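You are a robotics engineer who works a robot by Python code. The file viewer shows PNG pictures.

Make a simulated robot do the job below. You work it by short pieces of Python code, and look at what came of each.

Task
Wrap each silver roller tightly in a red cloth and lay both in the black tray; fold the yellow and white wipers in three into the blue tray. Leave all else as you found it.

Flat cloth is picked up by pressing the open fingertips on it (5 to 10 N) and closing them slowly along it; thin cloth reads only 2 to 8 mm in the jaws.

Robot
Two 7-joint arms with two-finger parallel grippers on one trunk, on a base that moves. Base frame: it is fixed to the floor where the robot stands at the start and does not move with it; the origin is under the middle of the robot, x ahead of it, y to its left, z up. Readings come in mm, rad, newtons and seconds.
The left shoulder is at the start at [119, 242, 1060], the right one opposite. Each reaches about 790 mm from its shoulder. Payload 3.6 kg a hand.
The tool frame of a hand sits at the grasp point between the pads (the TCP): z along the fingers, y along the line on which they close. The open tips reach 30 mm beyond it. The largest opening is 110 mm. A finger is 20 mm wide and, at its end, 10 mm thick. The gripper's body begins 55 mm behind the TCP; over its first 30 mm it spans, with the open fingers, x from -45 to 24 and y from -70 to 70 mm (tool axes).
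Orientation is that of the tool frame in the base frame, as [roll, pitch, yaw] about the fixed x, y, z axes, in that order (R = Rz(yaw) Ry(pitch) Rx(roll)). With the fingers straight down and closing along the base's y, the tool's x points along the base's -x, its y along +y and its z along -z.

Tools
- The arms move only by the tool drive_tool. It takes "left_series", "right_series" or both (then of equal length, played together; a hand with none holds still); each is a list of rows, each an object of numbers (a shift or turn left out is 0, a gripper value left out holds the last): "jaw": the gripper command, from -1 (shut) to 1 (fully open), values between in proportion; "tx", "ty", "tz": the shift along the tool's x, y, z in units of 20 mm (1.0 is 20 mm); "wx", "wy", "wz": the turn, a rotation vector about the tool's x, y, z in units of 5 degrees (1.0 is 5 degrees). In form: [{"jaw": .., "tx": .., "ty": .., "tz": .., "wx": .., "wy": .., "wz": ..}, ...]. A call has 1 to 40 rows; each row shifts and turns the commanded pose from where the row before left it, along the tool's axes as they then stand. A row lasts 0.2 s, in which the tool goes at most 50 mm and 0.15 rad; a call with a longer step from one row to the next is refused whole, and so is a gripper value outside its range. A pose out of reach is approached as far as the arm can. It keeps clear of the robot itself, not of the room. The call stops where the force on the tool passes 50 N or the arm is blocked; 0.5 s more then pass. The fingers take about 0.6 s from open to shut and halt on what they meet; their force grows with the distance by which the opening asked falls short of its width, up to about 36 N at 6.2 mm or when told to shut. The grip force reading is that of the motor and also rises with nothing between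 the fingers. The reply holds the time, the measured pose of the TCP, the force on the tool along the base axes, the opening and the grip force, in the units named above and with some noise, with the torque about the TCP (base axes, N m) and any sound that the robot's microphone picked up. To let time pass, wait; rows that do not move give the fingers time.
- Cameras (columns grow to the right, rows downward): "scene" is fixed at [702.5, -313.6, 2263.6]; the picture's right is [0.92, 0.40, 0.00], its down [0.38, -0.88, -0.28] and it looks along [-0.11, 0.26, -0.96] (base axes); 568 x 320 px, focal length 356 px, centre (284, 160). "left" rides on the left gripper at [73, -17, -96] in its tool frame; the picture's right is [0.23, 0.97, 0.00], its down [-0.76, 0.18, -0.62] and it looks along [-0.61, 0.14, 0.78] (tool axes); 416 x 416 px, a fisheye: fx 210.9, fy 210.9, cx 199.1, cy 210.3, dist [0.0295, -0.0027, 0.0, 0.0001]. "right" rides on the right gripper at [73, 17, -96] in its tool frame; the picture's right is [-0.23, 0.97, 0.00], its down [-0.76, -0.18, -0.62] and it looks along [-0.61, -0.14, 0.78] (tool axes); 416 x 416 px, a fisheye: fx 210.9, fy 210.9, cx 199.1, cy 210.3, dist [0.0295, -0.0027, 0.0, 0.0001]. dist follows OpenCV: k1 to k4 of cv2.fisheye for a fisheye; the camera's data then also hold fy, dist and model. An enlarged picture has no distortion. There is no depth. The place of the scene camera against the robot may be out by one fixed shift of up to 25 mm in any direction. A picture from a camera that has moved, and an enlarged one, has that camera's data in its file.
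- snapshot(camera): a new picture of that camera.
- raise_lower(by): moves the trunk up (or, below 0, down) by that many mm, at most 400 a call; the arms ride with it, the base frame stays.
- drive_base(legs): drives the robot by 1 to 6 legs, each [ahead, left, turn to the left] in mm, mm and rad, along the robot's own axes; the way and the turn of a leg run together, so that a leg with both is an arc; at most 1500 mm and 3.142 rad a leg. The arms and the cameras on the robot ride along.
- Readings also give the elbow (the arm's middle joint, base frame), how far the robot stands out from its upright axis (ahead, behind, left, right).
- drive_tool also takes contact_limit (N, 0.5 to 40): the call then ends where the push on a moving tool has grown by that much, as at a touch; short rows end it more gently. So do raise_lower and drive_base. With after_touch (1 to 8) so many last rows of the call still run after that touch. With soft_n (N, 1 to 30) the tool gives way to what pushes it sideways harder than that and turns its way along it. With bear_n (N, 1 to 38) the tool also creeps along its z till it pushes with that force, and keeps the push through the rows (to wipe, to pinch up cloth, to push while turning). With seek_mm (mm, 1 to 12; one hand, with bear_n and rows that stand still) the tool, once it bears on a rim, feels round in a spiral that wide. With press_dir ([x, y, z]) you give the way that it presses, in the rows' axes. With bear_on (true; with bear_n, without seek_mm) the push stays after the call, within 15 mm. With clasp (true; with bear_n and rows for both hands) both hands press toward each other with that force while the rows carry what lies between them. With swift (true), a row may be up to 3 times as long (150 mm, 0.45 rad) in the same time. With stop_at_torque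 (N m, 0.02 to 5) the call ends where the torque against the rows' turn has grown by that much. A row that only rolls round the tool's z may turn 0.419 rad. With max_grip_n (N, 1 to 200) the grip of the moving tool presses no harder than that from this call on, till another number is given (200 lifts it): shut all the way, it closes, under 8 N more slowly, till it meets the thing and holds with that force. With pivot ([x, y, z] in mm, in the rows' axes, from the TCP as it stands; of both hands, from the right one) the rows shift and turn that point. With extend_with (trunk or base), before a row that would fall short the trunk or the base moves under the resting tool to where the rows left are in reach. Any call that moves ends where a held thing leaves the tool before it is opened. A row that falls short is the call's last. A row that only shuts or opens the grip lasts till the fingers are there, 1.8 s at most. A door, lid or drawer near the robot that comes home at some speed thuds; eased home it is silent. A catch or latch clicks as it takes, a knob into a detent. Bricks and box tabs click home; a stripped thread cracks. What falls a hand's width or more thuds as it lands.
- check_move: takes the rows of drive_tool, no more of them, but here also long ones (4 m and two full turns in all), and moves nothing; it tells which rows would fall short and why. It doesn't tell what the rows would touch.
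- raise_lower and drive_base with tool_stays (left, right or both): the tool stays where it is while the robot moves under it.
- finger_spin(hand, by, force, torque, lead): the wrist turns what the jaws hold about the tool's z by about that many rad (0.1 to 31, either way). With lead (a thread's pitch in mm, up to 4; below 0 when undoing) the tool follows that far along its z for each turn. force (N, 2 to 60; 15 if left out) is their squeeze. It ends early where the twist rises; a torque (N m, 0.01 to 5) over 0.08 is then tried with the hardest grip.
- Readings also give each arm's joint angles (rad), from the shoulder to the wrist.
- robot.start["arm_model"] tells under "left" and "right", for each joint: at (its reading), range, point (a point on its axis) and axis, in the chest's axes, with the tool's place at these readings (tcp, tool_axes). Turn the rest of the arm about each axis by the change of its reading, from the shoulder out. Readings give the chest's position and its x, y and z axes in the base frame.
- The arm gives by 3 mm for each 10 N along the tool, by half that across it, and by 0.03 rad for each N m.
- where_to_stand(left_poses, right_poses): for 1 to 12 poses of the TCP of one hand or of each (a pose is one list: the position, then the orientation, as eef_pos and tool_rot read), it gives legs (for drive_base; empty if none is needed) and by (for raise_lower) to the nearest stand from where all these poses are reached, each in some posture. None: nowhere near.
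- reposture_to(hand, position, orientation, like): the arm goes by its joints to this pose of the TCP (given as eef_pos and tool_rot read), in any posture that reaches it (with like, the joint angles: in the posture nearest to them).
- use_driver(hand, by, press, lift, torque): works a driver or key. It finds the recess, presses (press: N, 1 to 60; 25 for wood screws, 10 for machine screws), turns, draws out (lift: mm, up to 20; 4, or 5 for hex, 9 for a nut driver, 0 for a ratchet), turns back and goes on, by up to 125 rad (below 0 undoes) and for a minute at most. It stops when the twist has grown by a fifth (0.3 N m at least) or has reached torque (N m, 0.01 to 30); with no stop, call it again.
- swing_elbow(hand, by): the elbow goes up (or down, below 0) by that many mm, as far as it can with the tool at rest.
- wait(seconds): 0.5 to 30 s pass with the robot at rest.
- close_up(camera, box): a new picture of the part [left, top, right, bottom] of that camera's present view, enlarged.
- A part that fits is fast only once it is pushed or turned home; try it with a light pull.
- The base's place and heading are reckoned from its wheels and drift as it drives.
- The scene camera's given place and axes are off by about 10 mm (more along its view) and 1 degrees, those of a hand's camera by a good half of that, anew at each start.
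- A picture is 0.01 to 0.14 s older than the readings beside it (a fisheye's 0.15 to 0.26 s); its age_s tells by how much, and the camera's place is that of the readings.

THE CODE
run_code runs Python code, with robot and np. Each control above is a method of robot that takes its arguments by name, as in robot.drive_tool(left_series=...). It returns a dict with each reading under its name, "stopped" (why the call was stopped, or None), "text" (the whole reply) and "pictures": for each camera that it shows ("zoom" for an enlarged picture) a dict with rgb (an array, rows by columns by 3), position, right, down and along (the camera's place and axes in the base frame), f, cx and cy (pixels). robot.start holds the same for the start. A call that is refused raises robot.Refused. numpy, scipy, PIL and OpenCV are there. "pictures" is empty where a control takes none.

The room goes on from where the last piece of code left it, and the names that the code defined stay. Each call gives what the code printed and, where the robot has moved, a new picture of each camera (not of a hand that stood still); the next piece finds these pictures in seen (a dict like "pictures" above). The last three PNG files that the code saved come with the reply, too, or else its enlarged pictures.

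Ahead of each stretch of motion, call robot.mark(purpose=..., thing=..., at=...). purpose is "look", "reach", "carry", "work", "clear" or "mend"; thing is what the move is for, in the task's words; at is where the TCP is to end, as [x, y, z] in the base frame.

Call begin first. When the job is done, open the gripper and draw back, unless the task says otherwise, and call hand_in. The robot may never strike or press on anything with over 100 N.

Request:
begin()

```text
The code runs in /workdir/runs/start0.
time_s: 0.0
left_eef_pos: [458.6, 122.4, 963.0]
left_tool_rot: [-3.141, -0.004, -3.14]
left_ft_force: [0.0, 0.0, 0.0]
left_ft_torque: [0.0, 0.0, 0.0]
left_gripper_width: 110.0
left_grip_force: 0.0
left_joint angles: [2.103, 0.623, -1.552, 2.007, 2.494, -2.002, 2.059]
left_elbow: [381.1, 399.9, 1128.1]
right_eef_pos: [348.1, -520.8, 1043.4]
right_tool_rot: [3.135, 0.002, -3.138]
right_ft_force: [0.0, 0.0, 0.0]
right_ft_torque: [0.0, 0.0, 0.0]
right_gripper_width: 110.0
right_grip_force: 0.0
right_joint angles: [2.142, -0.059, 1.241, 1.883, 0.36, 2.265, 0.403]
right_elbow: [416.0, -250.9, 1159.0]
trunk travel left (down, up): [-179.0, 584.0]
robot x, y, heading: [0.4, 0.1, -0.003]
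stands out: [520.0, 280.0, 460.0, 590.0]
chest position: [100.4, 0.1, 1065.4]
chest axes: [[0.9608, 0.0, -0.2773], [0.0, 1.0, 0.0001], [0.2773, -0.0001, 0.9608]]
at 0 s; pictures: scene, right, left
```

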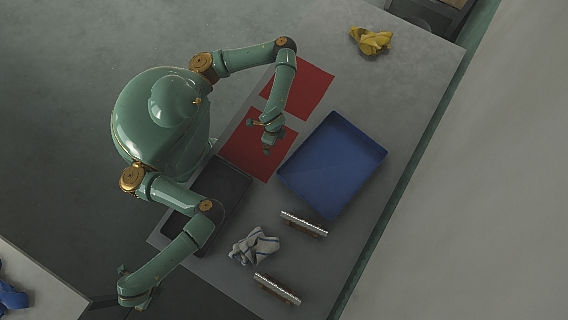

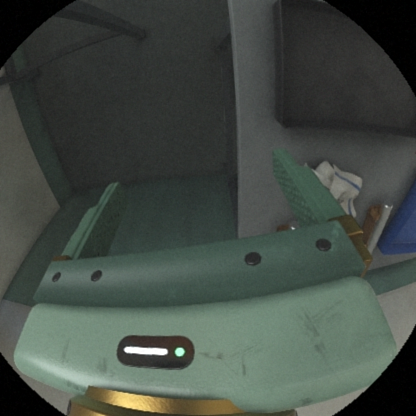

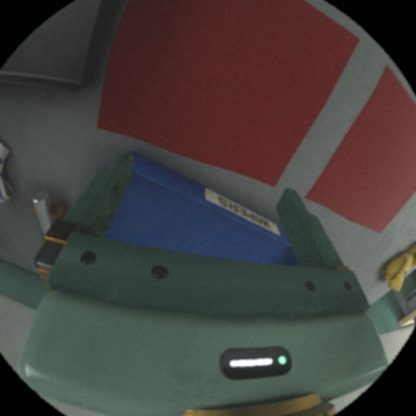

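```python
import numpy as np, cv2, os
from PIL import Image
print(robot.start.keys())
for k,v in robot.start['pictures'].items():
    print(k, {a:(b if a!='rgb' else b.shape) for a,b in v.items()})
print(robot.start['arm_model'])
r=robot.close_up(camera='scene', box=[140,0,480,320])
print(r['text'])
z=r['pictures']['zoom']; print({a:(b if a!='rgb' else b.shape) for a,b in z.items()})
Image.fromarray(z['rgb']).save('a.png')
r=robot.close_up(camera='scene', box=[210,200,340,320]); z1=r['pictures']['zoom']
Image.fromarray(z1['rgb']).save('b.png')
r=robot.close_up(camera='scene', box=[330,10,410,70]); z2=r['pictures']['zoom']
Image.fromarray(z2['rgb']).save('c.png')
```

```text
dict_keys(['stopped', 'text', 'time_s', 'left_eef_pos', 'left_tool_rot', 'left_ft_force', 'left_ft_torque', 'left_gripper_width', 'left_grip_force', 'left_joint angles', 'left_elbow', 'right_eef_pos', 'right_tool_rot', 'right_ft_force', 'right_ft_torque', 'right_gripper_width', 'right_grip_force', 'right_joint angles', 'right_elbow', 'trunk travel left (down, up)', 'robot x, y, heading', 'stands out', 'chest position', 'chest axes', 'pictures', 'arm_model'])
scene {'position': array([ 702.5, -313.6, 2263.6]), 'right': array([0.9177, 0.3972, 0.    ]), 'down': array([ 0.3807, -0.8797, -0.285 ]), 'along': array([-0.1132,  0.2616, -0.9585]), 'f': 356.0, 'cx': 284.0, 'cy': 160.0, 'age_s': 0.05, 'rgb': (320, 568, 3)}
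right {'position': array([ 275. , -504.9, 1139.2]), 'right': array([0.2233, 0.9748, 0.0073]), 'down': array([ 0.7621, -0.1793,  0.6222]), 'along': array([ 0.6079, -0.1333, -0.7828]), 'f': 210.9, 'cx': 199.1, 'cy': 210.3, 'fy': 210.9, 'dist': array([ 0.0295, -0.0027,  0.    ,  0.0001]), 'model': 'fisheye', 'age_s': 0.165, 'rgb': (416, 416, 3)}
left {'position': array([ 385.1,  105.9, 1060.3]), 'right': array([-0.2298,  0.9733,  0.0012]), 'down': array([0.7642, 0.1797, 0.6194]), 'along': array([ 0.6028,  0.1432, -0.785 ]), 'f': 210.9, 'cx': 199.1, 'cy': 210.3, 'fy': 210.9, 'dist': array([ 0.0295, -0.0027,  0.    ,  0.0001]), 'model': 'fisheye', 'age_s': 0.256, 'rgb': (416, 416, 3)}
{'left': {'at': [2.10347, 0.62308, -1.55212, 2.00713, 2.49338, -2.00207, 2.05879], 'range': [[-1.15192, 2.96706], [-0.40143, 2.56563], [-2.56563, 2.56563], [0.03491, 2.51327], [-2.86234, 2.86234], [-2.86234, 2.86234], [-3.00197, 3.00197]], 'point': [[19.2, 173.7, 0.1], [19.2, 241.8, 0.1], [84.7, 296.4, 38.8], [251.8, 400.2, 138.1], [290.3, 315.0, 162.9], [319.9, 122.6, 184.2], [334.9, 122.6, 131.3]], 'axis': [[0.0, -1.0, 0.0001], [-0.5085, 0.0001, 0.8611], [-0.6993, -0.5836, -0.4129], [0.5178, -0.0153, -0.8554], [-0.1511, 0.9825, -0.1091], [-0.8733, 0.4048, 0.2711], [-0.2741, 0.0002, 0.9617]], 'slides': [False, False, False, False, False, False, False], 'tcp': [371.9, 122.6, 1.5], 'tool_axes': [[-0.9617, -0.0016, -0.2741], [-0.0015, 1.0, -0.0006], [0.2741, -0.0002, -0.9617]]}, 'right': {'at': [2.14134, -0.05864, 1.24075, 1.88269, 0.35971, 2.26631, 0.40247], 'range': [[-1.15192, 2.96706], [-0.40143, 2.56563], [-2.56563, 2.56563], [0.03491, 2.51327], [-2.86234, 2.86234], [-2.86234, 2.86234], [-3.00197, 3.00197]], 'point': [[19.2, -173.6, 0.1], [19.2, -241.7, 0.1], [97.8, -236.2, 50.7], [277.5, -250.9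, 177.4], [264.6, -342.2, 206.3], [190.2, -521.8, 230.3], [205.6, -521.4, 177.5]], 'axis': [[0.0, -1.0, 0.0001], [0.5407, -0.0001, -0.8412], [0.8398, 0.0587, 0.5397], [0.5275, -0.3235, -0.7855], [-0.38, -0.9169, 0.1225], [0.4691, -0.7921, -0.3905], [0.2791, 0.0072, -0.9602]], 'slides': [False, False, False, False, False, False, False], 'tcp': [243.2, -520.4, 47.9], 'tool_axes': [[-0.9602, -0.0029, -0.2792], [-0.0048, 1.0, 0.0062], [0.2791, 0.0072, -0.9602]]}}
1.00 times; it has an f, cx and cy of its own
{'position': array([ 702.5, -313.6, 2263.6]), 'right': array([0.9177, 0.3972, 0.    ]), 'down': array([ 0.3807, -0.8797, -0.285 ]), 'along': array([-0.1132,  0.2616, -0.9585]), 'f': 356.0, 'cx': 284.0, 'cy': 160.0, 'age_s': 0.05, 'rgb': (320, 568, 3)}
at 0 s; pictures: a.png, b.png, c.png
```

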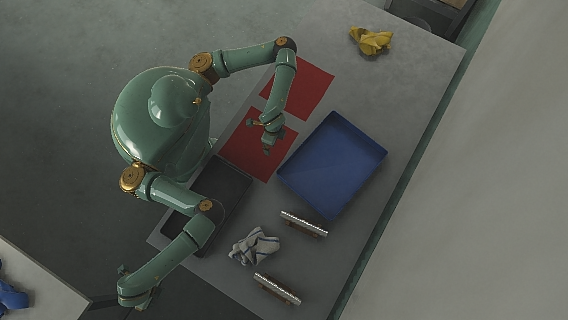

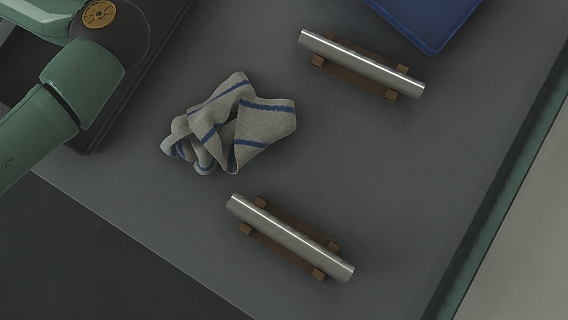

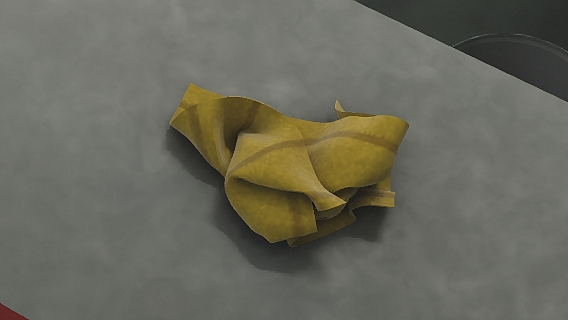

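```python
def zoom(cam, box, name=None, up=1):
    r=robot.close_up(camera=cam, box=[float(b) for b in box]); z=r['pictures']['zoom']
    if name:
        im=Image.fromarray(z['rgb'])
        if up!=1: im=im.resize((int(im.width*up),int(im.height*up)),Image.BICUBIC)
        im.save(name)
    return z
def mosaic(box, scale=4, name='m.png', gain=1.0):
    # stitched scene picture; returns camera dict
    l,t,r_,b=box
    W=int((r_-l)*scale); H=int((b-t)*scale)
    S=robot.start['pictures']['scene']
    out=np.zeros((H,W,3),np.uint8)
    tw,th=568/scale,320/scale
    nx=int(np.ceil((r_-l)/(tw-4))); ny=int(np.ceil((b-t)/(th-4)))
    cam=dict(position=S['position'],right=S['right'],down=S['down'],along=S['along'],f=S['f']*scale,cx=(S['cx']-l)*scale,cy=(S['cy']-t)*scale)
    for i in range(nx):
        for j in range(ny):
            x0=min(l+i*(tw-4),568-tw); y0=min(t+j*(th-4),320-th)
            z=zoom('scene',[x0,y0,x0+tw,y0+th])
            Rz=np.array([z['right'],z['down'],z['along']]); Rc=np.array([cam['right'],cam['down'],cam['along']])
            Kz=np.array([[z['f'],0,z['cx']],[0,z['f'],z['cy']],[0,0,1]]); Kc=np.array([[cam['f'],0,cam['cx']],[0,cam['f'],cam['cy']],[0,0,1]])
            Hm=Kc@Rc@Rz.T@np.linalg.inv(Kz)
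            w=cv2.warpPerspective(z['rgb'],Hm,(W,H),flags=cv2.INTER_LINEAR)
            m=cv2.warpPerspective(np.full(z['rgb'].shape[:2],255,np.uint8),Hm,(W,H))==255
            out[m]=w[m]
    cam['rgb']=out
    if name: Image.fromarray(np.clip(out*gain,0,255).astype(np.uint8)).save(name)
    return cam
print({a:(b if a!='rgb' else b.shape) for a,b in z1.items()})
M0=mosaic([130,0,480,320],4,'m.png',1.5)
```

```text
{'position': array([ 702.5, -313.6, 2263.6]), 'right': array([0.9177, 0.3972, 0.    ]), 'down': array([ 0.3807, -0.8797, -0.285 ]), 'along': array([-0.1132,  0.2616, -0.9585]), 'f': 949.3, 'cx': 308.0, 'cy': -106.7, 'age_s': 0.05, 'rgb': (320, 568, 3)}
at 0 s; pictures: m.png
```

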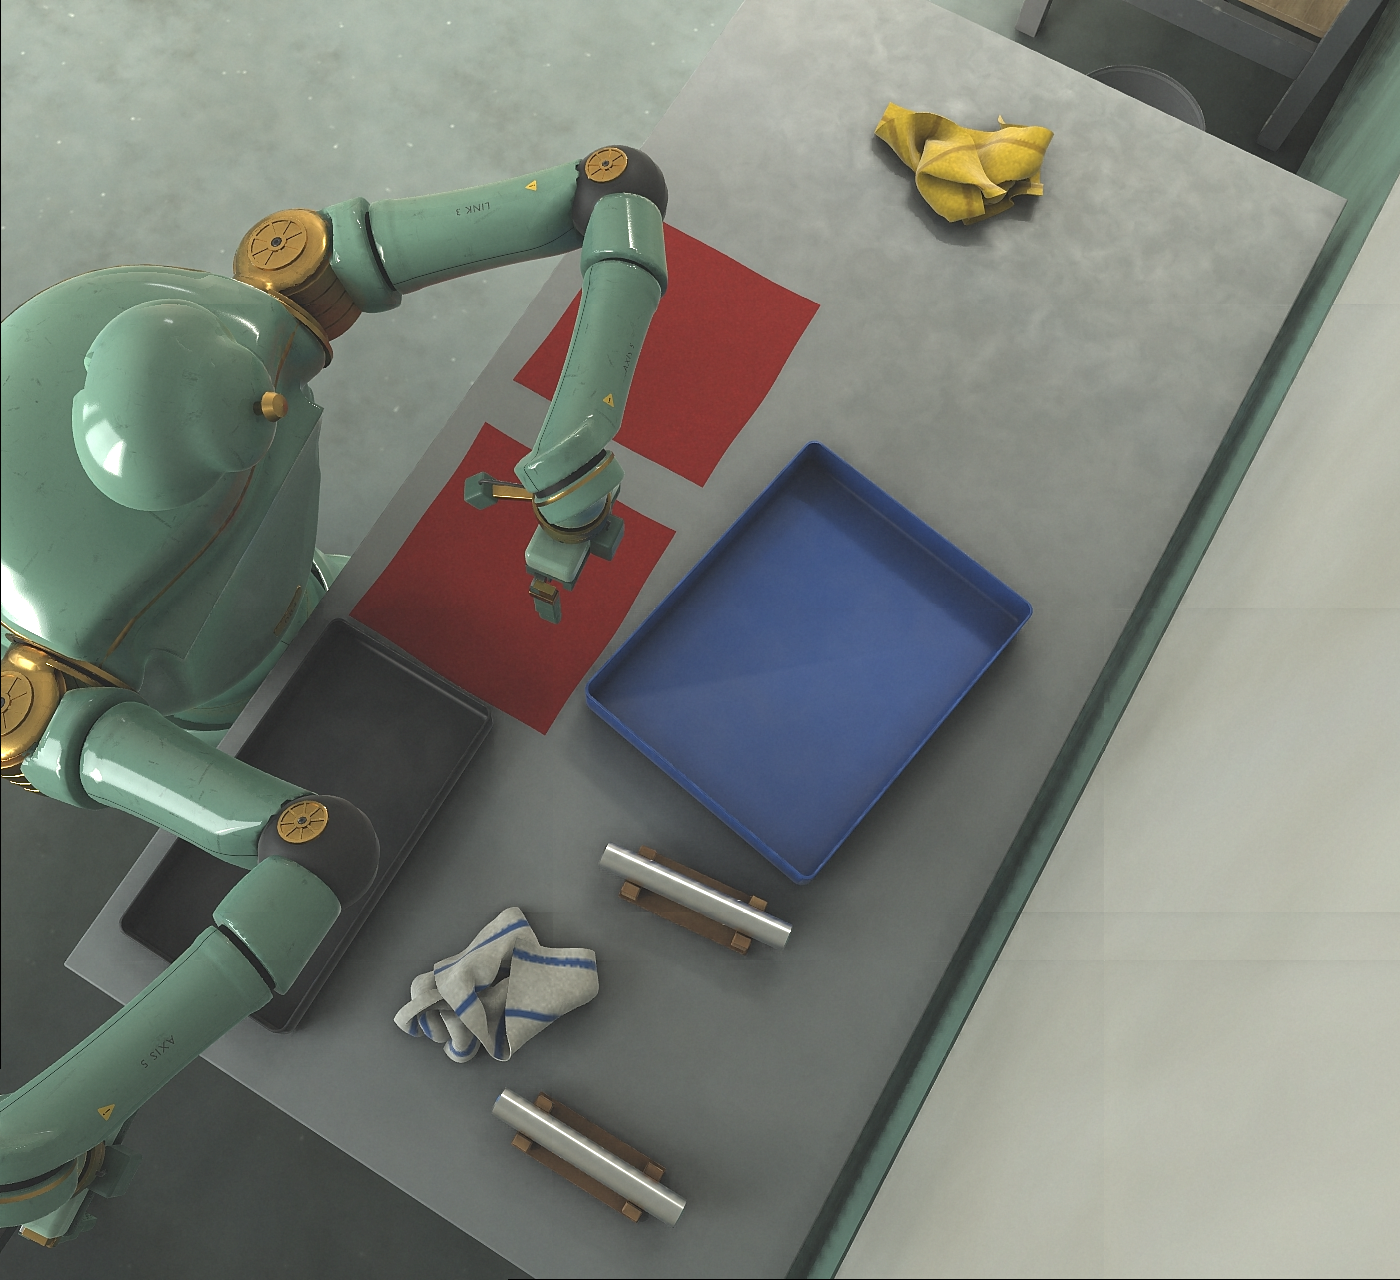

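```python
def Rcam(c): return np.array([c['right'],c['down'],c['along']],float)
def ray(c,u,v):
    x=(u-c['cx'])/c['f']; y=(v-c['cy'])/c.get('fy',c['f'])
    if c.get('model')=='fisheye':
        td=np.hypot(x,y); k=c['dist']; th=td
        for _ in range(20):
            th=td/(1+k[0]*th**2+k[1]*th**4+k[2]*th**6+k[3]*th**8)
        d=np.array([x/td*np.sin(th),y/td*np.sin(th),np.cos(th)]) if td>1e-9 else np.array([0,0,1.])
    else: d=np.array([x,y,1.])
    d=Rcam(c).T@d
    return np.array(c['position'],float), d/np.linalg.norm(d)
def proj(c,P):
    P=np.asarray(P,float); q=(P-np.array(c['position']))@Rcam(c).T
    if c.get('model')=='fisheye':
        rr=np.hypot(q[...,0],q[...,1]); th=np.arctan2(rr,q[...,2]); k=c['dist']
        td=th*(1+k[0]*th**2+k[1]*th**4+k[2]*th**6+k[3]*th**8)
        x=q[...,0]/np.maximum(rr,1e-9)*td; y=q[...,1]/np.maximum(rr,1e-9)*td
    else:
        x=q[...,0]/q[...,2]; y=q[...,1]/q[...,2]
    return np.stack([c['cx']+c['f']*x, c['cy']+c.get('fy',c['f'])*y],-1)
def hit(c,u,v,z):
    o,d=ray(c,u,v); return o+d*(z-o[2])/d[2]
def tri(*obs):
    A=np.zeros((3,3)); b=np.zeros(3); rs=[]
    for c,u,v in obs:
        o,d=ray(c,u,v); M=np.eye(3)-np.outer(d,d); A+=M; b+=M@o; rs.append((o,M))
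    P=np.linalg.solve(A,b)
    return P,[round(float(np.linalg.norm(M@(P-o))),1) for o,M in rs]
np.set_printoptions(precision=1,suppress=True)
L0=robot.start['pictures']['left']; R0=robot.start['pictures']['right']
Image.fromarray(np.clip(cv2.resize(L0['rgb'],None,fx=3,fy=3,interpolation=cv2.INTER_CUBIC)*1.6,0,255).astype(np.uint8)).save('a.png')
Image.fromarray(np.clip(cv2.resize(R0['rgb'],None,fx=3,fy=3,interpolation=cv2.INTER_CUBIC)*1.6,0,255).astype(np.uint8)).save('b.png')
for a,b in [((545,735),(97,127)),((676,531),(275,185)),((485,422),(359,39)),((514,380),(388,66)),((703,487),(306,197)),((820,305),(382,233))]:
    print(tri((M0,*a),(L0,*b)))
```

```text
(array([496.3, -30.7, 753.6]), [0.1, 0.1])
(array([531.3, 255.9, 764.1]), [15.8, 15.8])
(array([316.4, 221.3, 897.9]), [4.6, 4.6])
(array([310.4, 292.1, 864.6]), [8.8, 8.8])
(array([535.4, 312.9, 778.6]), [18.9, 18.9])
(array([566.9, 564.7, 798.4]), [21.9, 21.9])
at 0 s; pictures: a.png, b.png
```

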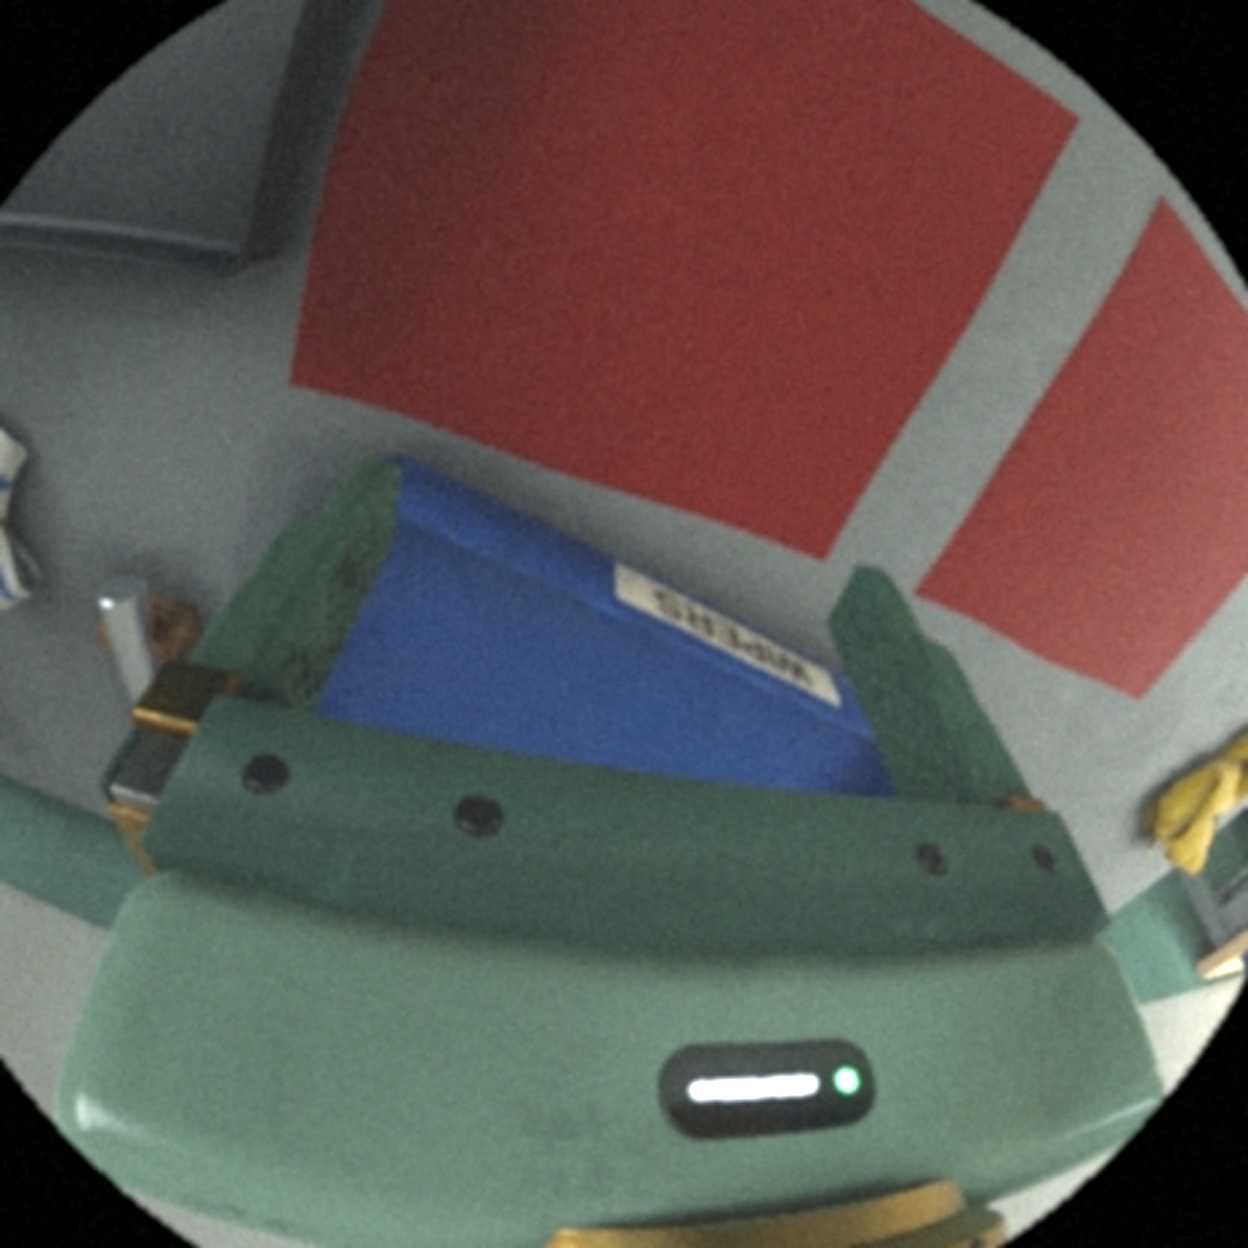

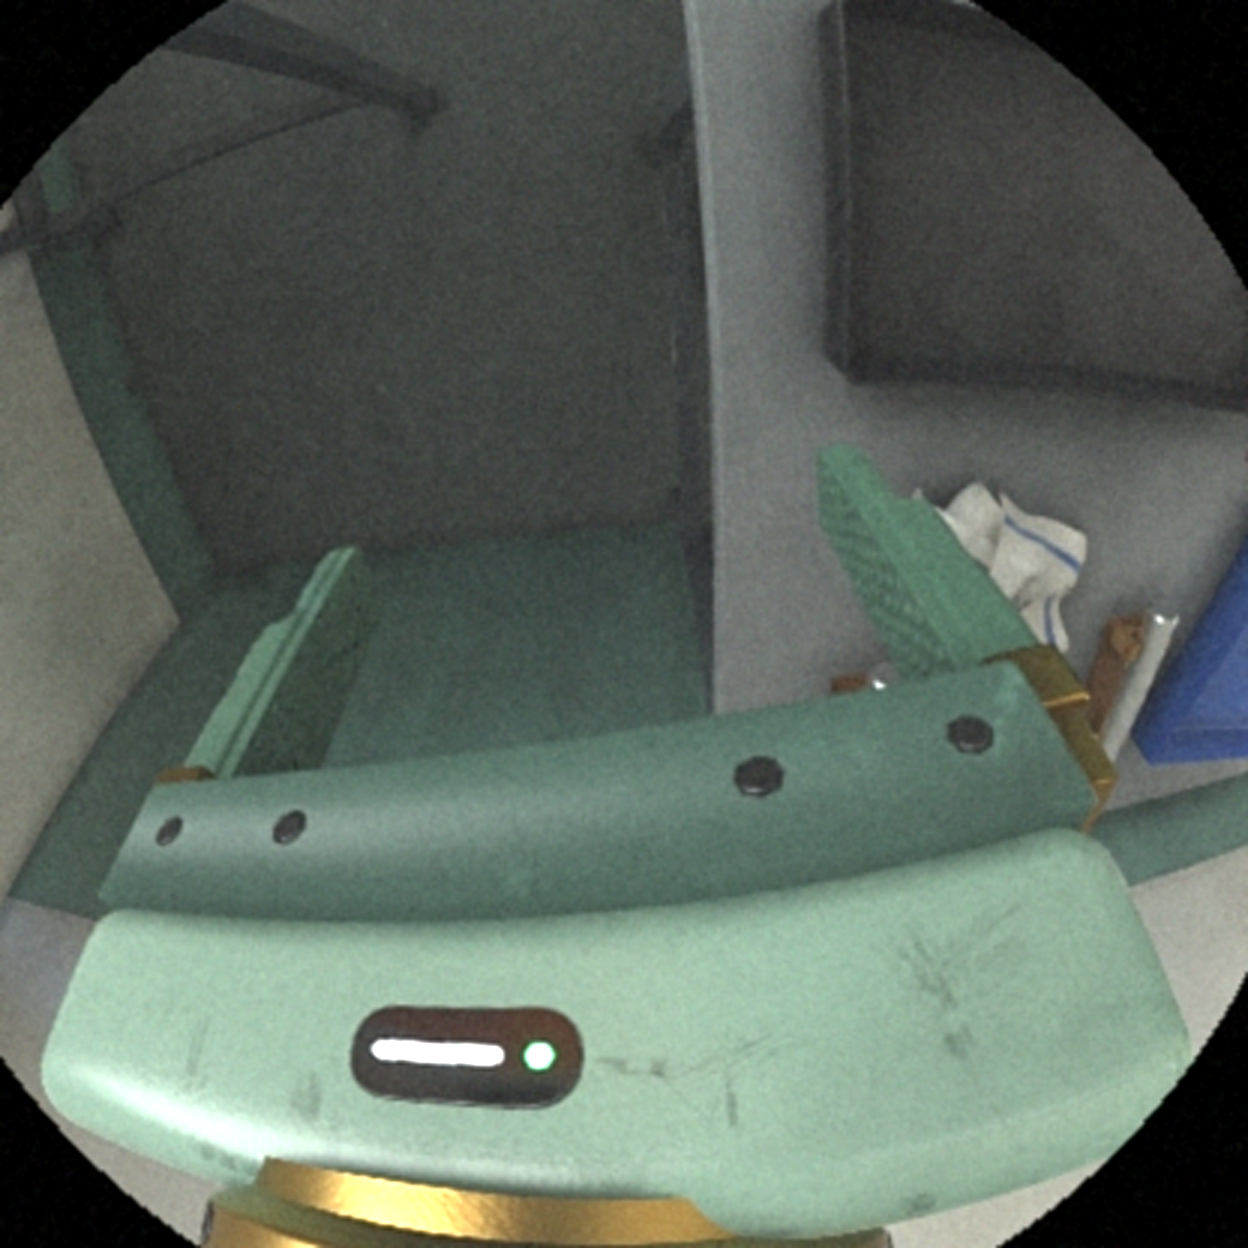

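```python
def ortho(c,x0,x1,y0,y1,z,s=1.0,name=None,gain=1.0,grid=50):
    # picture: up = +x, left = +y
    H=int((x1-x0)*s); W=int((y1-y0)*s)
    X=x1-(np.arange(H)+.5)/s; Y=y1-(np.arange(W)+.5)/s
    P=np.stack(np.broadcast_arrays(X[:,None],Y[None,:],np.full((1,1),float(z))),-1)
    uv=proj(c,P).astype(np.float32)
    im=cv2.remap(c['rgb'],uv[...,0]-.5,uv[...,1]-.5,cv2.INTER_CUBIC)
    im=np.clip(im*gain,0,255).astype(np.uint8)
    if grid:
        ov=im.copy()
        for x in range(int(np.ceil(x0/grid))*grid,int(x1)+1,grid):
            v=int((x1-x)*s); cv2.line(ov,(0,v),(W,v),(0,255,255),1)
        for y in range(int(np.ceil(y0/grid))*grid,int(y1)+1,grid):
            u=int((y1-y)*s); cv2.line(ov,(u,0),(u,H),(0,255,255),1)
        im=cv2.addWeighted(ov,.22,im,.78,0)
        for x in range(int(np.ceil(x0/grid))*grid,int(x1)+1,grid):
            cv2.putText(im,str(x),(2,int((x1-x)*s)-2),cv2.FONT_HERSHEY_SIMPLEX,.4,(255,255,255),1)
        for y in range(int(np.ceil(y0/grid))*grid,int(y1)+1,grid):
            cv2.putText(im,str(y),(int((y1-y)*s)+2,12),cv2.FONT_HERSHEY_SIMPLEX,.4,(255,255,255),1)
    if name: Image.fromarray(im).save(name)
    return im
ortho(M0,150,1100,-600,1200,760,0.9,'a.png',1.5,100)
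ortho(L0,150,1100,-600,1200,760,0.9,'b.png',1.5,100)
ortho(R0,150,1100,-600,1200,760,0.9,'c.png',1.5,100)
```

```text
at 0 s; pictures: a.png, b.png, c.png
```

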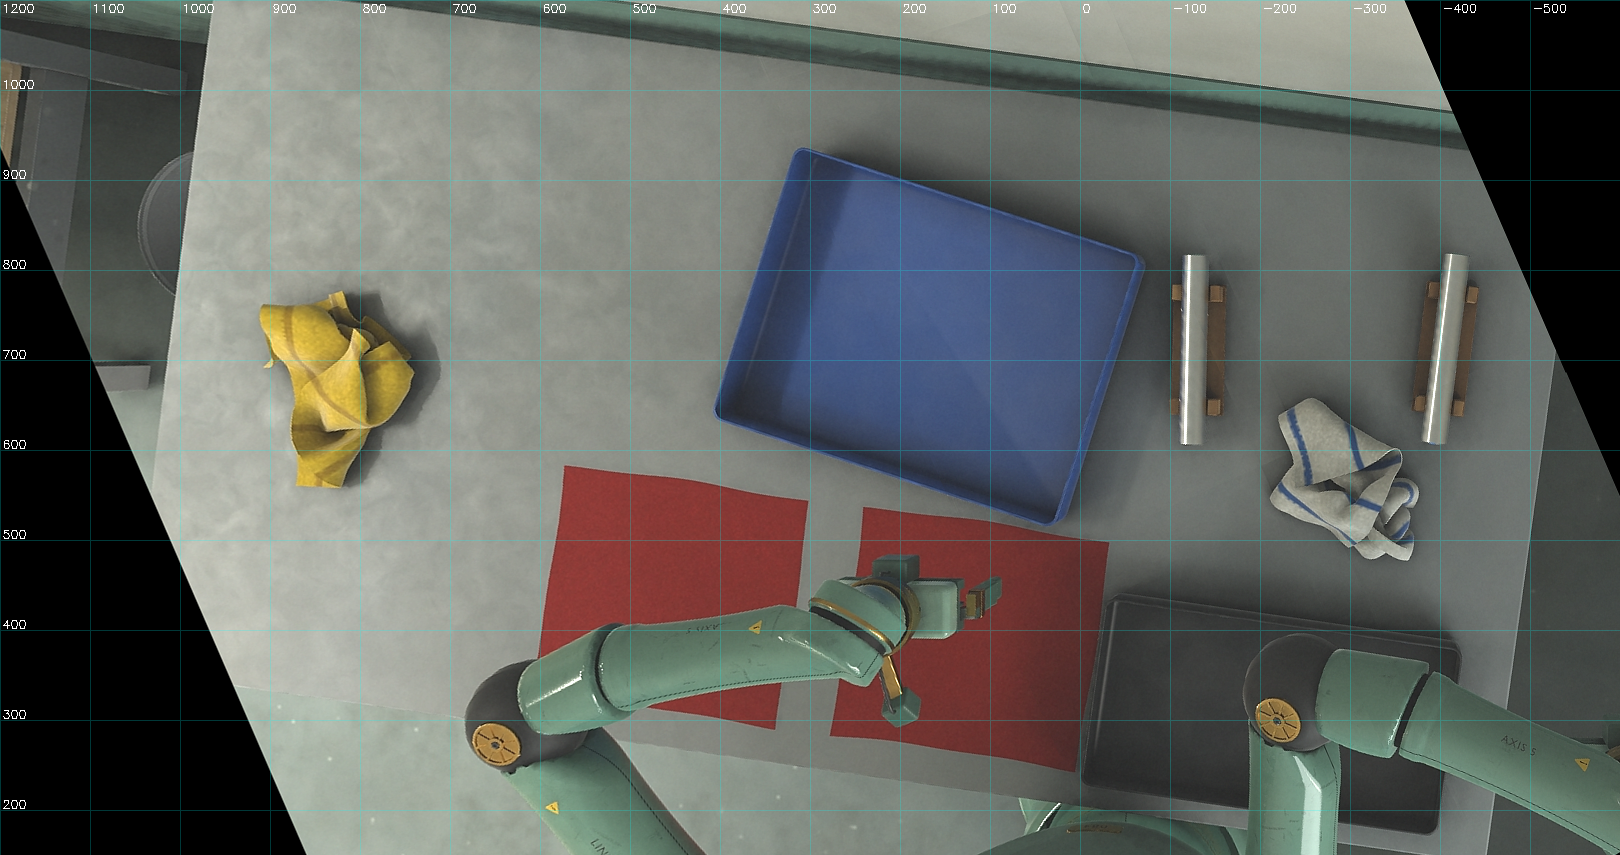

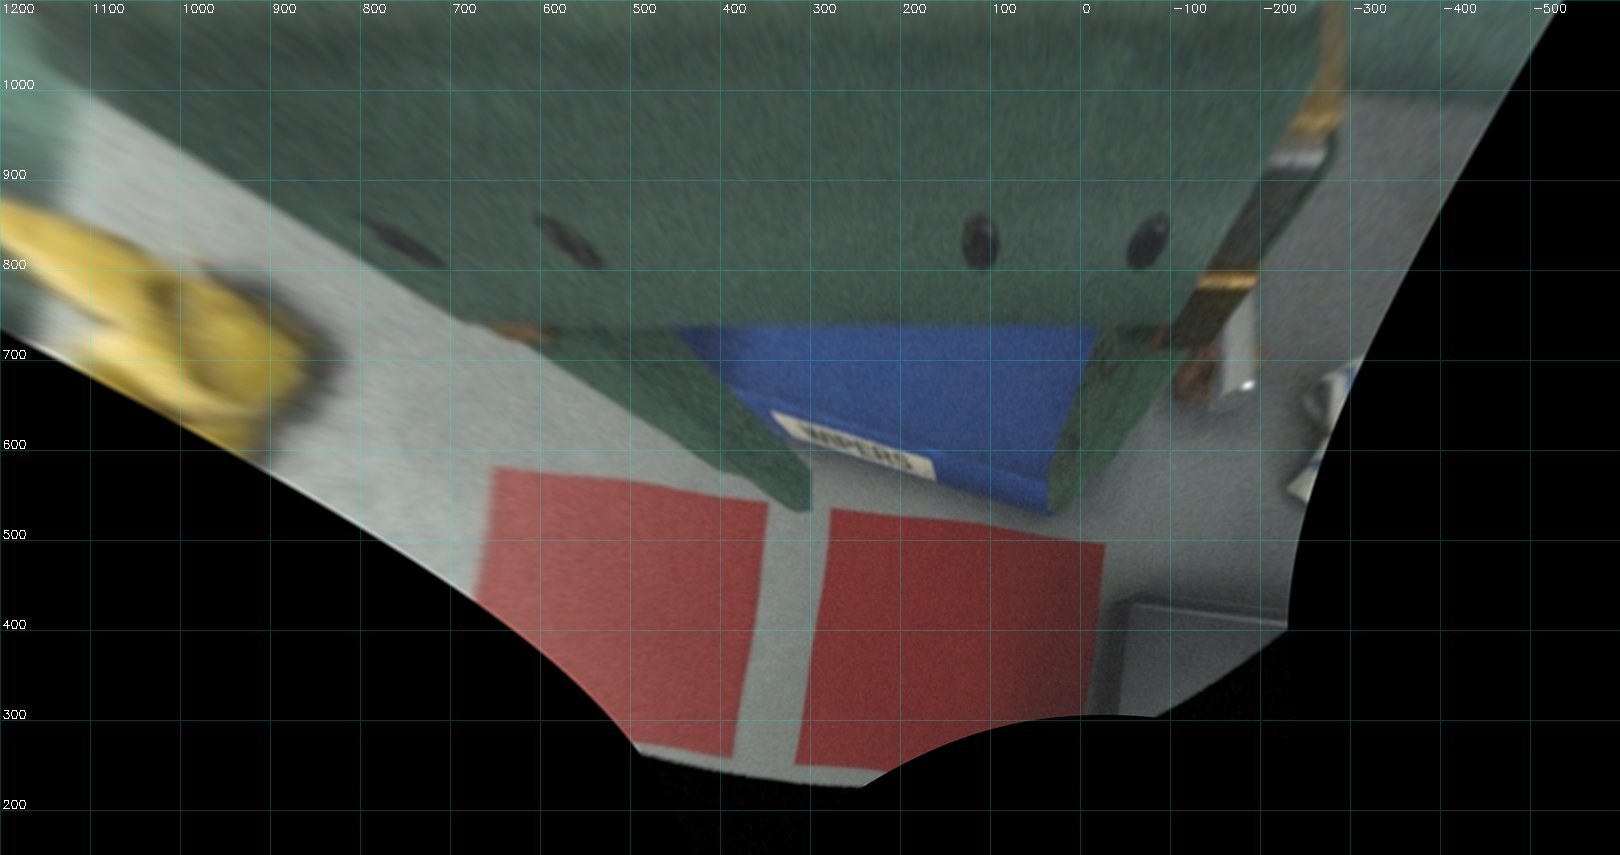

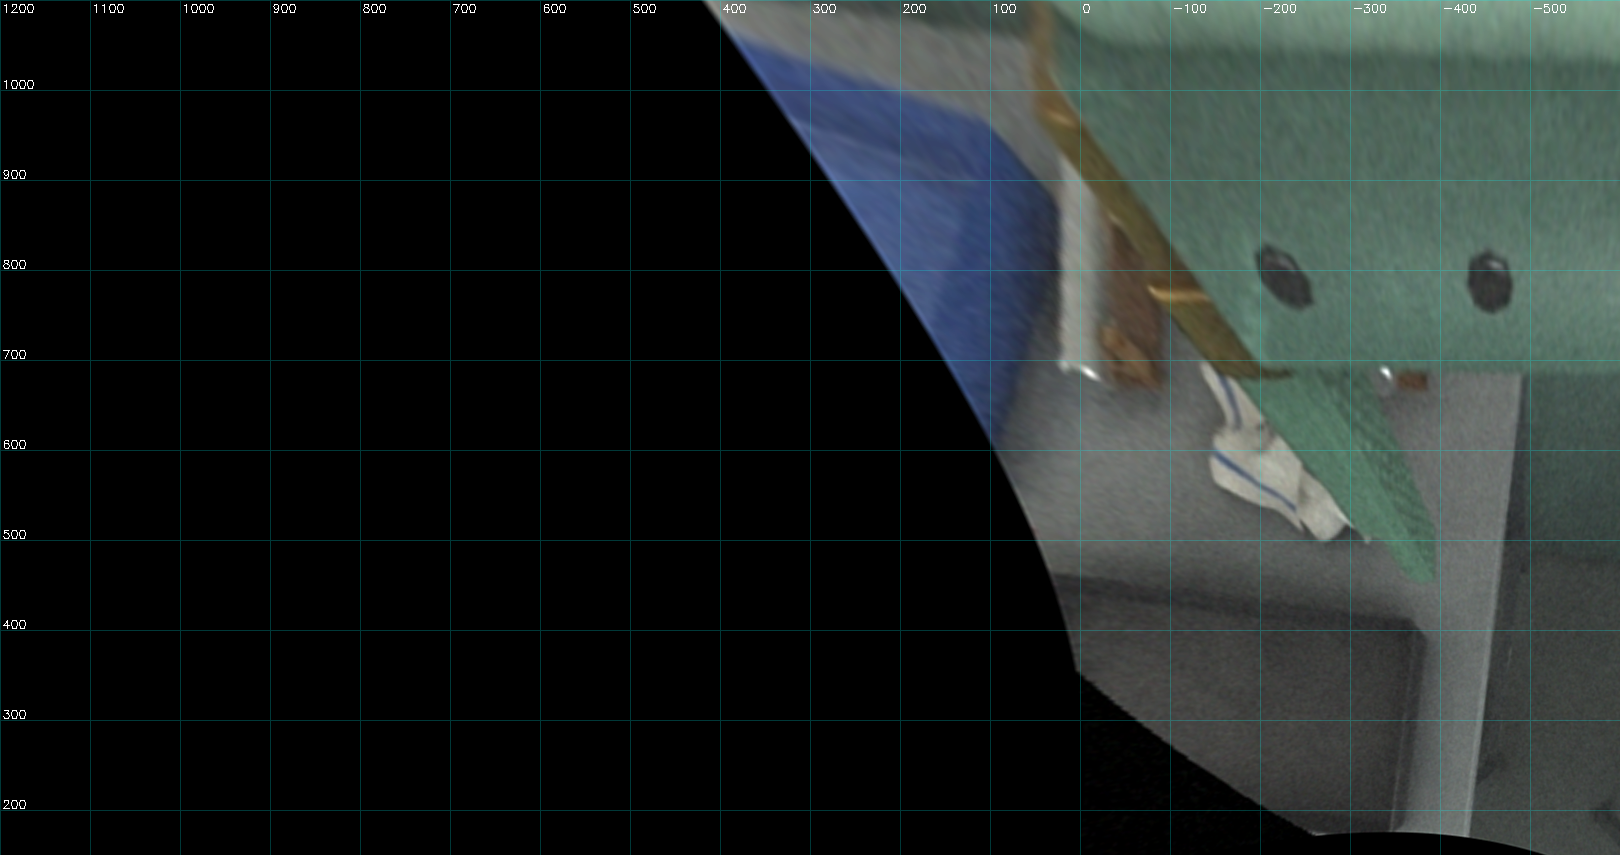

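```python
za=zoom('left',[0,20,208,228]); zb=zoom('left',[230,10,416,250]); zc=zoom('right',[230,0,416,260])
for z in (za,zb,zc): print({a:(b if a!='rgb' else b.shape) for a,b in z.items()})
for z,n in ((za,'a.png'),(zb,'b.png'),(zc,'c.png')):
    Image.fromarray(np.clip(cv2.resize(z['rgb'],None,fx=2,fy=2,interpolation=cv2.INTER_CUBIC)*1.7,0,255).astype(np.uint8)).save(n)
```

```text
{'position': array([ 385.1,  105.9, 1060.3]), 'right': array([-0.2,  1. ,  0. ]), 'down': array([0.8, 0.2, 0.6]), 'along': array([ 0.6,  0.1, -0.8]), 'f': 183.9, 'cx': 394.1, 'cy': 394.1, 'age_s': 0.256, 'rgb': (416, 416, 3)}
{'position': array([ 385.1,  105.9, 1060.3]), 'right': array([-0.2,  1. ,  0. ]), 'down': array([0.8, 0.2, 0.6]), 'along': array([ 0.6,  0.1, -0.8]), 'f': 170.8, 'cx': 49.6, 'cy': 366.0, 'age_s': 0.256, 'rgb': (416, 416, 3)}
{'position': array([ 275. , -504.9, 1139.2]), 'right': array([0.2, 1. , 0. ]), 'down': array([ 0.8, -0.2,  0.6]), 'along': array([ 0.6, -0.1, -0.8]), 'f': 165.5, 'cx': 60.8, 'cy': 354.8, 'age_s': 0.165, 'rgb': (416, 416, 3)}
at 0 s; pictures: a.png, b.png, c.png
```

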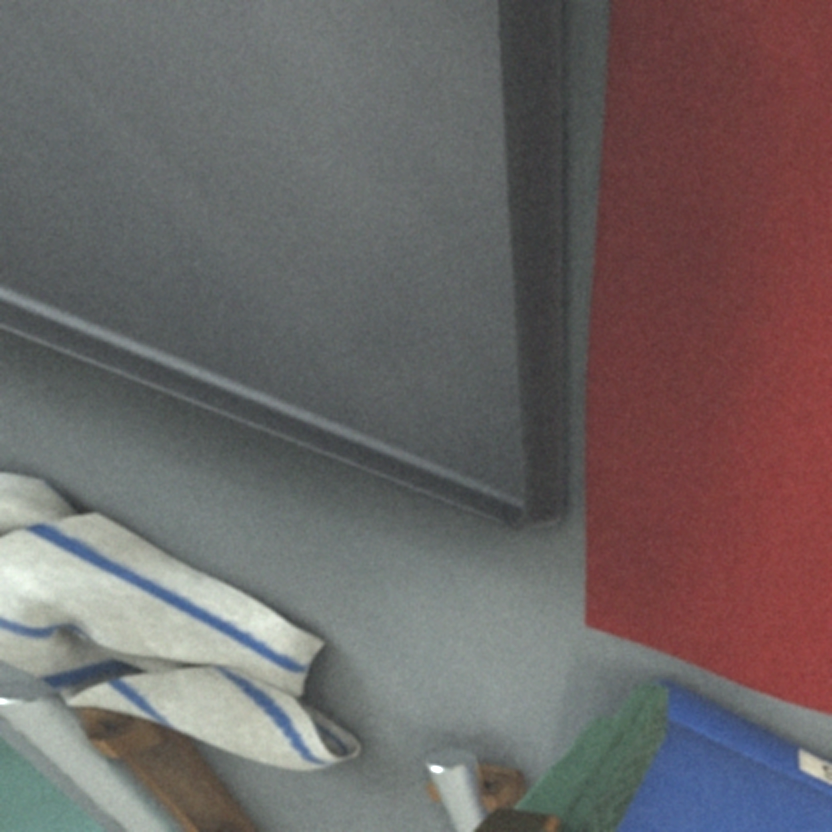

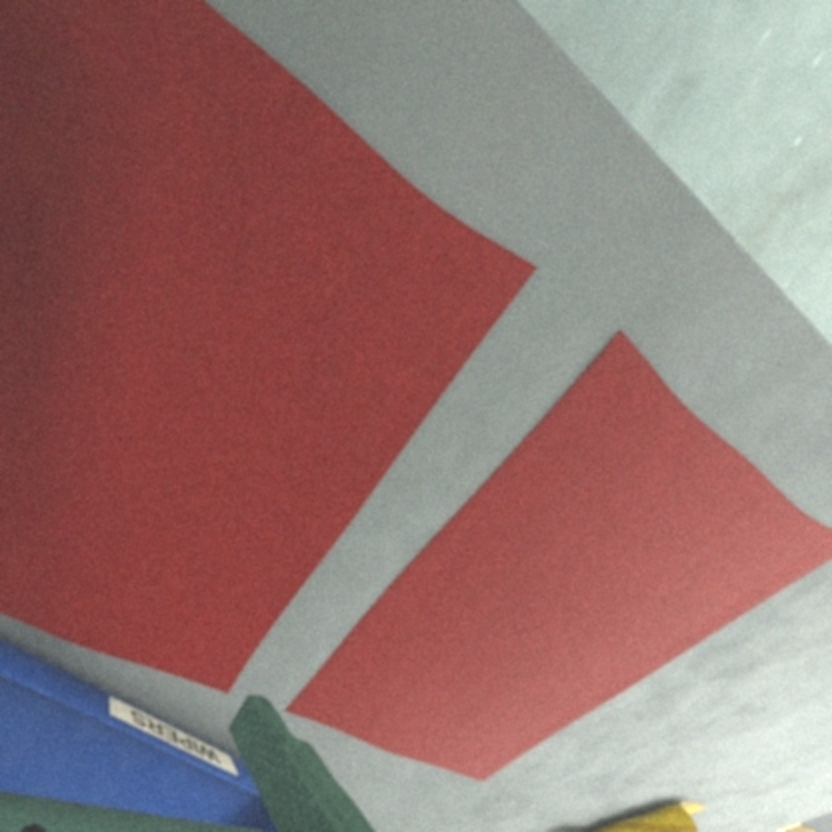

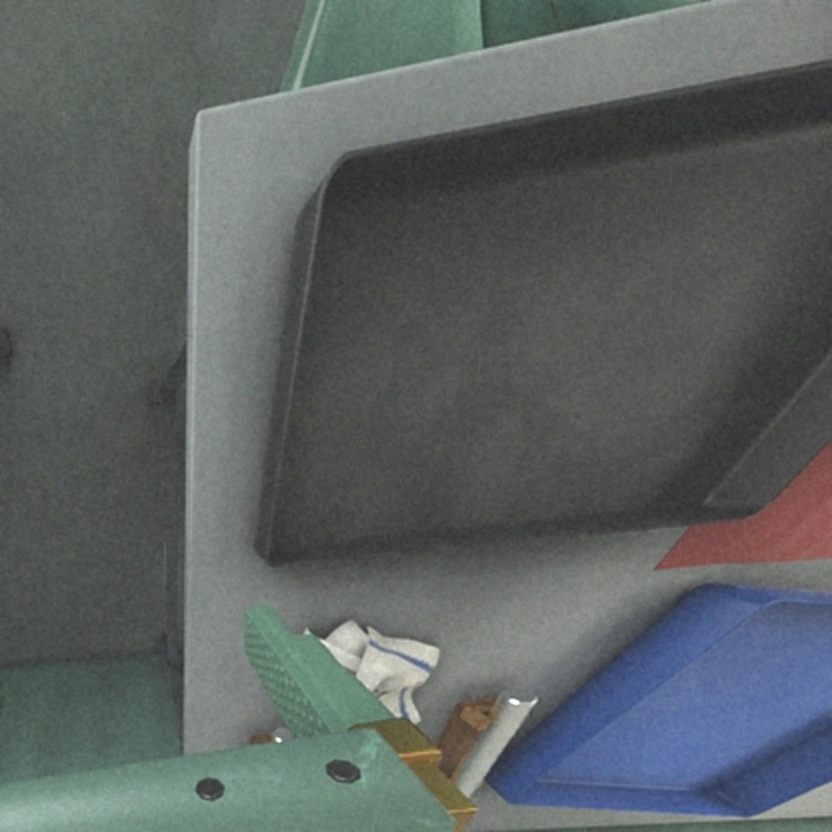

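```python
from scipy.spatial.transform import Rotation as Rot
from scipy.optimize import least_squares
def adj(c,p):
    c=dict(c); Rm=Rot.from_rotvec(np.radians(p[3:6])).as_matrix()
    c['position']=np.array(c['position'])+p[:3]
    for k in ('right','down','along'): c[k]=Rm@np.array(c[k])
    return c
obs=[[('s',M0,545,735),('l',za,586.5/2,625/2),('r',zc,655/2,569/2)],
[('s',M0,676,531),('l',zb,229/2,692/2)],
[('s',M0,485,422),('l',zb,538/2,268/2)],
[('s',M0,514,380),('l',zb,621/2,329/2)],
[('s',M0,703,487),('l',zb,286/2,710/2)],
[('s',M0,820,305),('l',zb,486/2,780/2)],
[('s',M0,65,964),('r',zc,199/2,110/2)]]
def res(p):
    d={'s':p[0:6],'l':p[6:12],'r':p[12:18]}; z=p[18]; out=[]
    for i,o in enumerate(obs):
        P=np.r_[p[19+2*i:21+2*i],z]
        for k,c,u,v in o: out+=list((proj(adj(c,d[k]),P)-[u,v])/0.8)
    out+=list(p[0:3]/[14,14,18])+list(p[3:6]/0.7)+list(p[6:9]/4)+list(p[9:12]/.4)+list(p[12:15]/4)+list(p[15:18]/.4)
    return np.array(out)
p0=np.r_[np.zeros(18),800,np.concatenate([hit(M0,o[0][2],o[0][3],800)[:2] for o in obs])]
s=least_squares(res,p0); p=s.x
np.set_printoptions(precision=2,suppress=True)
print(p[:6],p[6:12],p[12:18],p[18]); print(p[19:].reshape(-1,2)); print(s.fun)
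print(np.sqrt(np.diag(np.linalg.inv(s.jac.T@s.jac)))[:19])
SC=p[:6].copy(); ZT=p[18]
M0c=adj(M0,SC)
ortho(M0c,150,1100,-600,1100,ZT,1.0,'a.png',1.5,100)
```

```text
[-2.51  4.01  9.97  0.87  0.27  0.96] [ 1.23 -0.94  1.35 -0.05 -0.21  0.12] [-1.03  0.61 -1.85 -0.26  0.24 -0.31] 796.0126837614024
[[ 485.43  -12.93]
 [ 519.17  258.31]
 [ 267.59  291.41]
 [ 273.21  352.76]
 [ 525.36  319.75]
 [ 558.59  589.94]
 [ 144.01 -429.94]]
[-0.2  -0.13  0.13  0.17 -0.28 -0.05 -0.05  0.26  0.4   0.11  1.1  -0.08
 -0.26 -0.67 -0.59 -0.24 -0.08  0.31 -0.15  0.08  0.16  0.33 -0.16 -0.19
 -0.26  0.25  0.04  0.23  0.17 -0.08 -0.18  0.29  0.55  1.24  0.38  1.38
  0.31 -0.23  0.34 -0.13 -0.52  0.29 -0.26  0.15 -0.46 -0.64  0.6  -0.78]
[10.4  10.49 10.52  0.37  0.4   0.27  3.33  3.71  3.34  0.25  0.3   0.28
  3.39  3.67  3.28  0.34  0.36  0.27  4.42]
at 0 s; pictures: a.png
```

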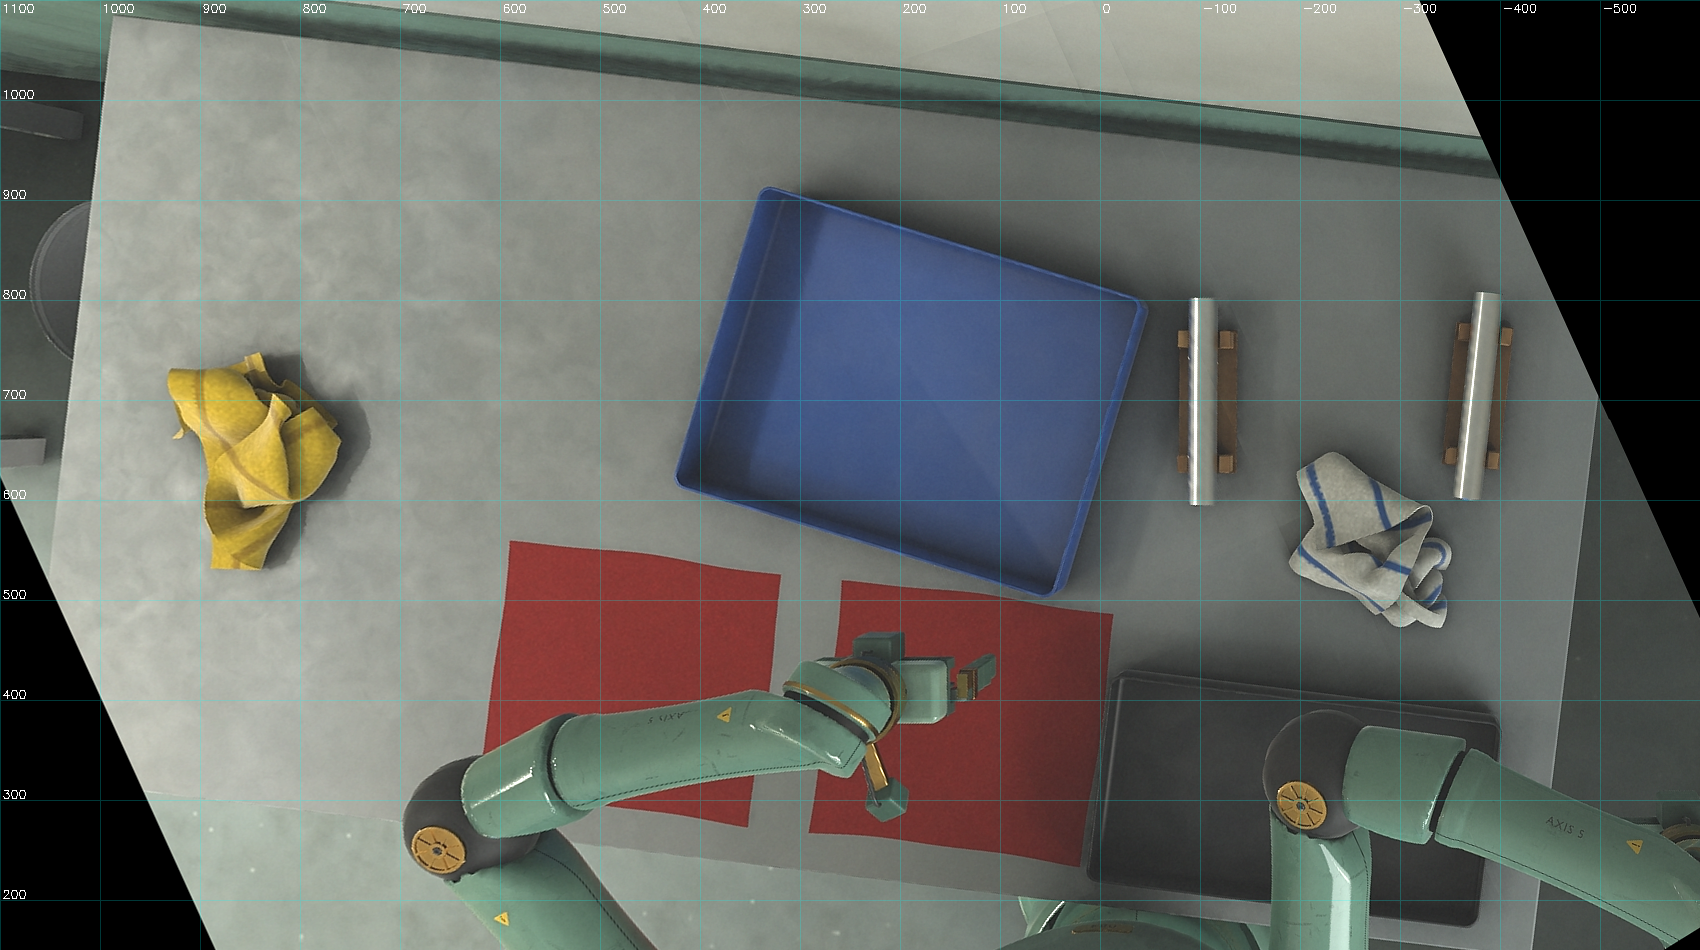

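```python
def scene_view(x0,x1,y0,y1,z=None,scale=6):
    z=ZT if z is None else z
    S=adj(robot.start['pictures']['scene'],SC)
    uv=proj(S,np.array([[x,y,z] for x in (x0,x1) for y in (y0,y1)],float))
    l,t=np.maximum(np.floor(uv.min(0))-1,0); r_,b=np.minimum(np.ceil(uv.max(0))+1,[568,320])
    return adj(mosaic([l,t,r_,b],scale,None),SC)
def top(x0,x1,y0,y1,z=None,s=2.0,name='a.png',gain=1.5,grid=50):
    z=ZT if z is None else z
    c=scene_view(x0,x1,y0,y1,z); ortho(c,x0,x1,y0,y1,z,s,name,gain,grid); return c
V1=top(440,850,-450,-50,ZT+25,3,'a.png',1.7)
V2=top(490,790,700,1000,ZT+25,4,'b.png',1.4)
zr=zoom('right',[340,160,416,260]); Image.fromarray(np.clip(cv2.resize(zr['rgb'],None,fx=2,fy=2,interpolation=cv2.INTER_CUBIC)*1.7,0,255).astype(np.uint8)).save('c.png')
```

```text
at 0 s; pictures: a.png, b.png, c.png
```

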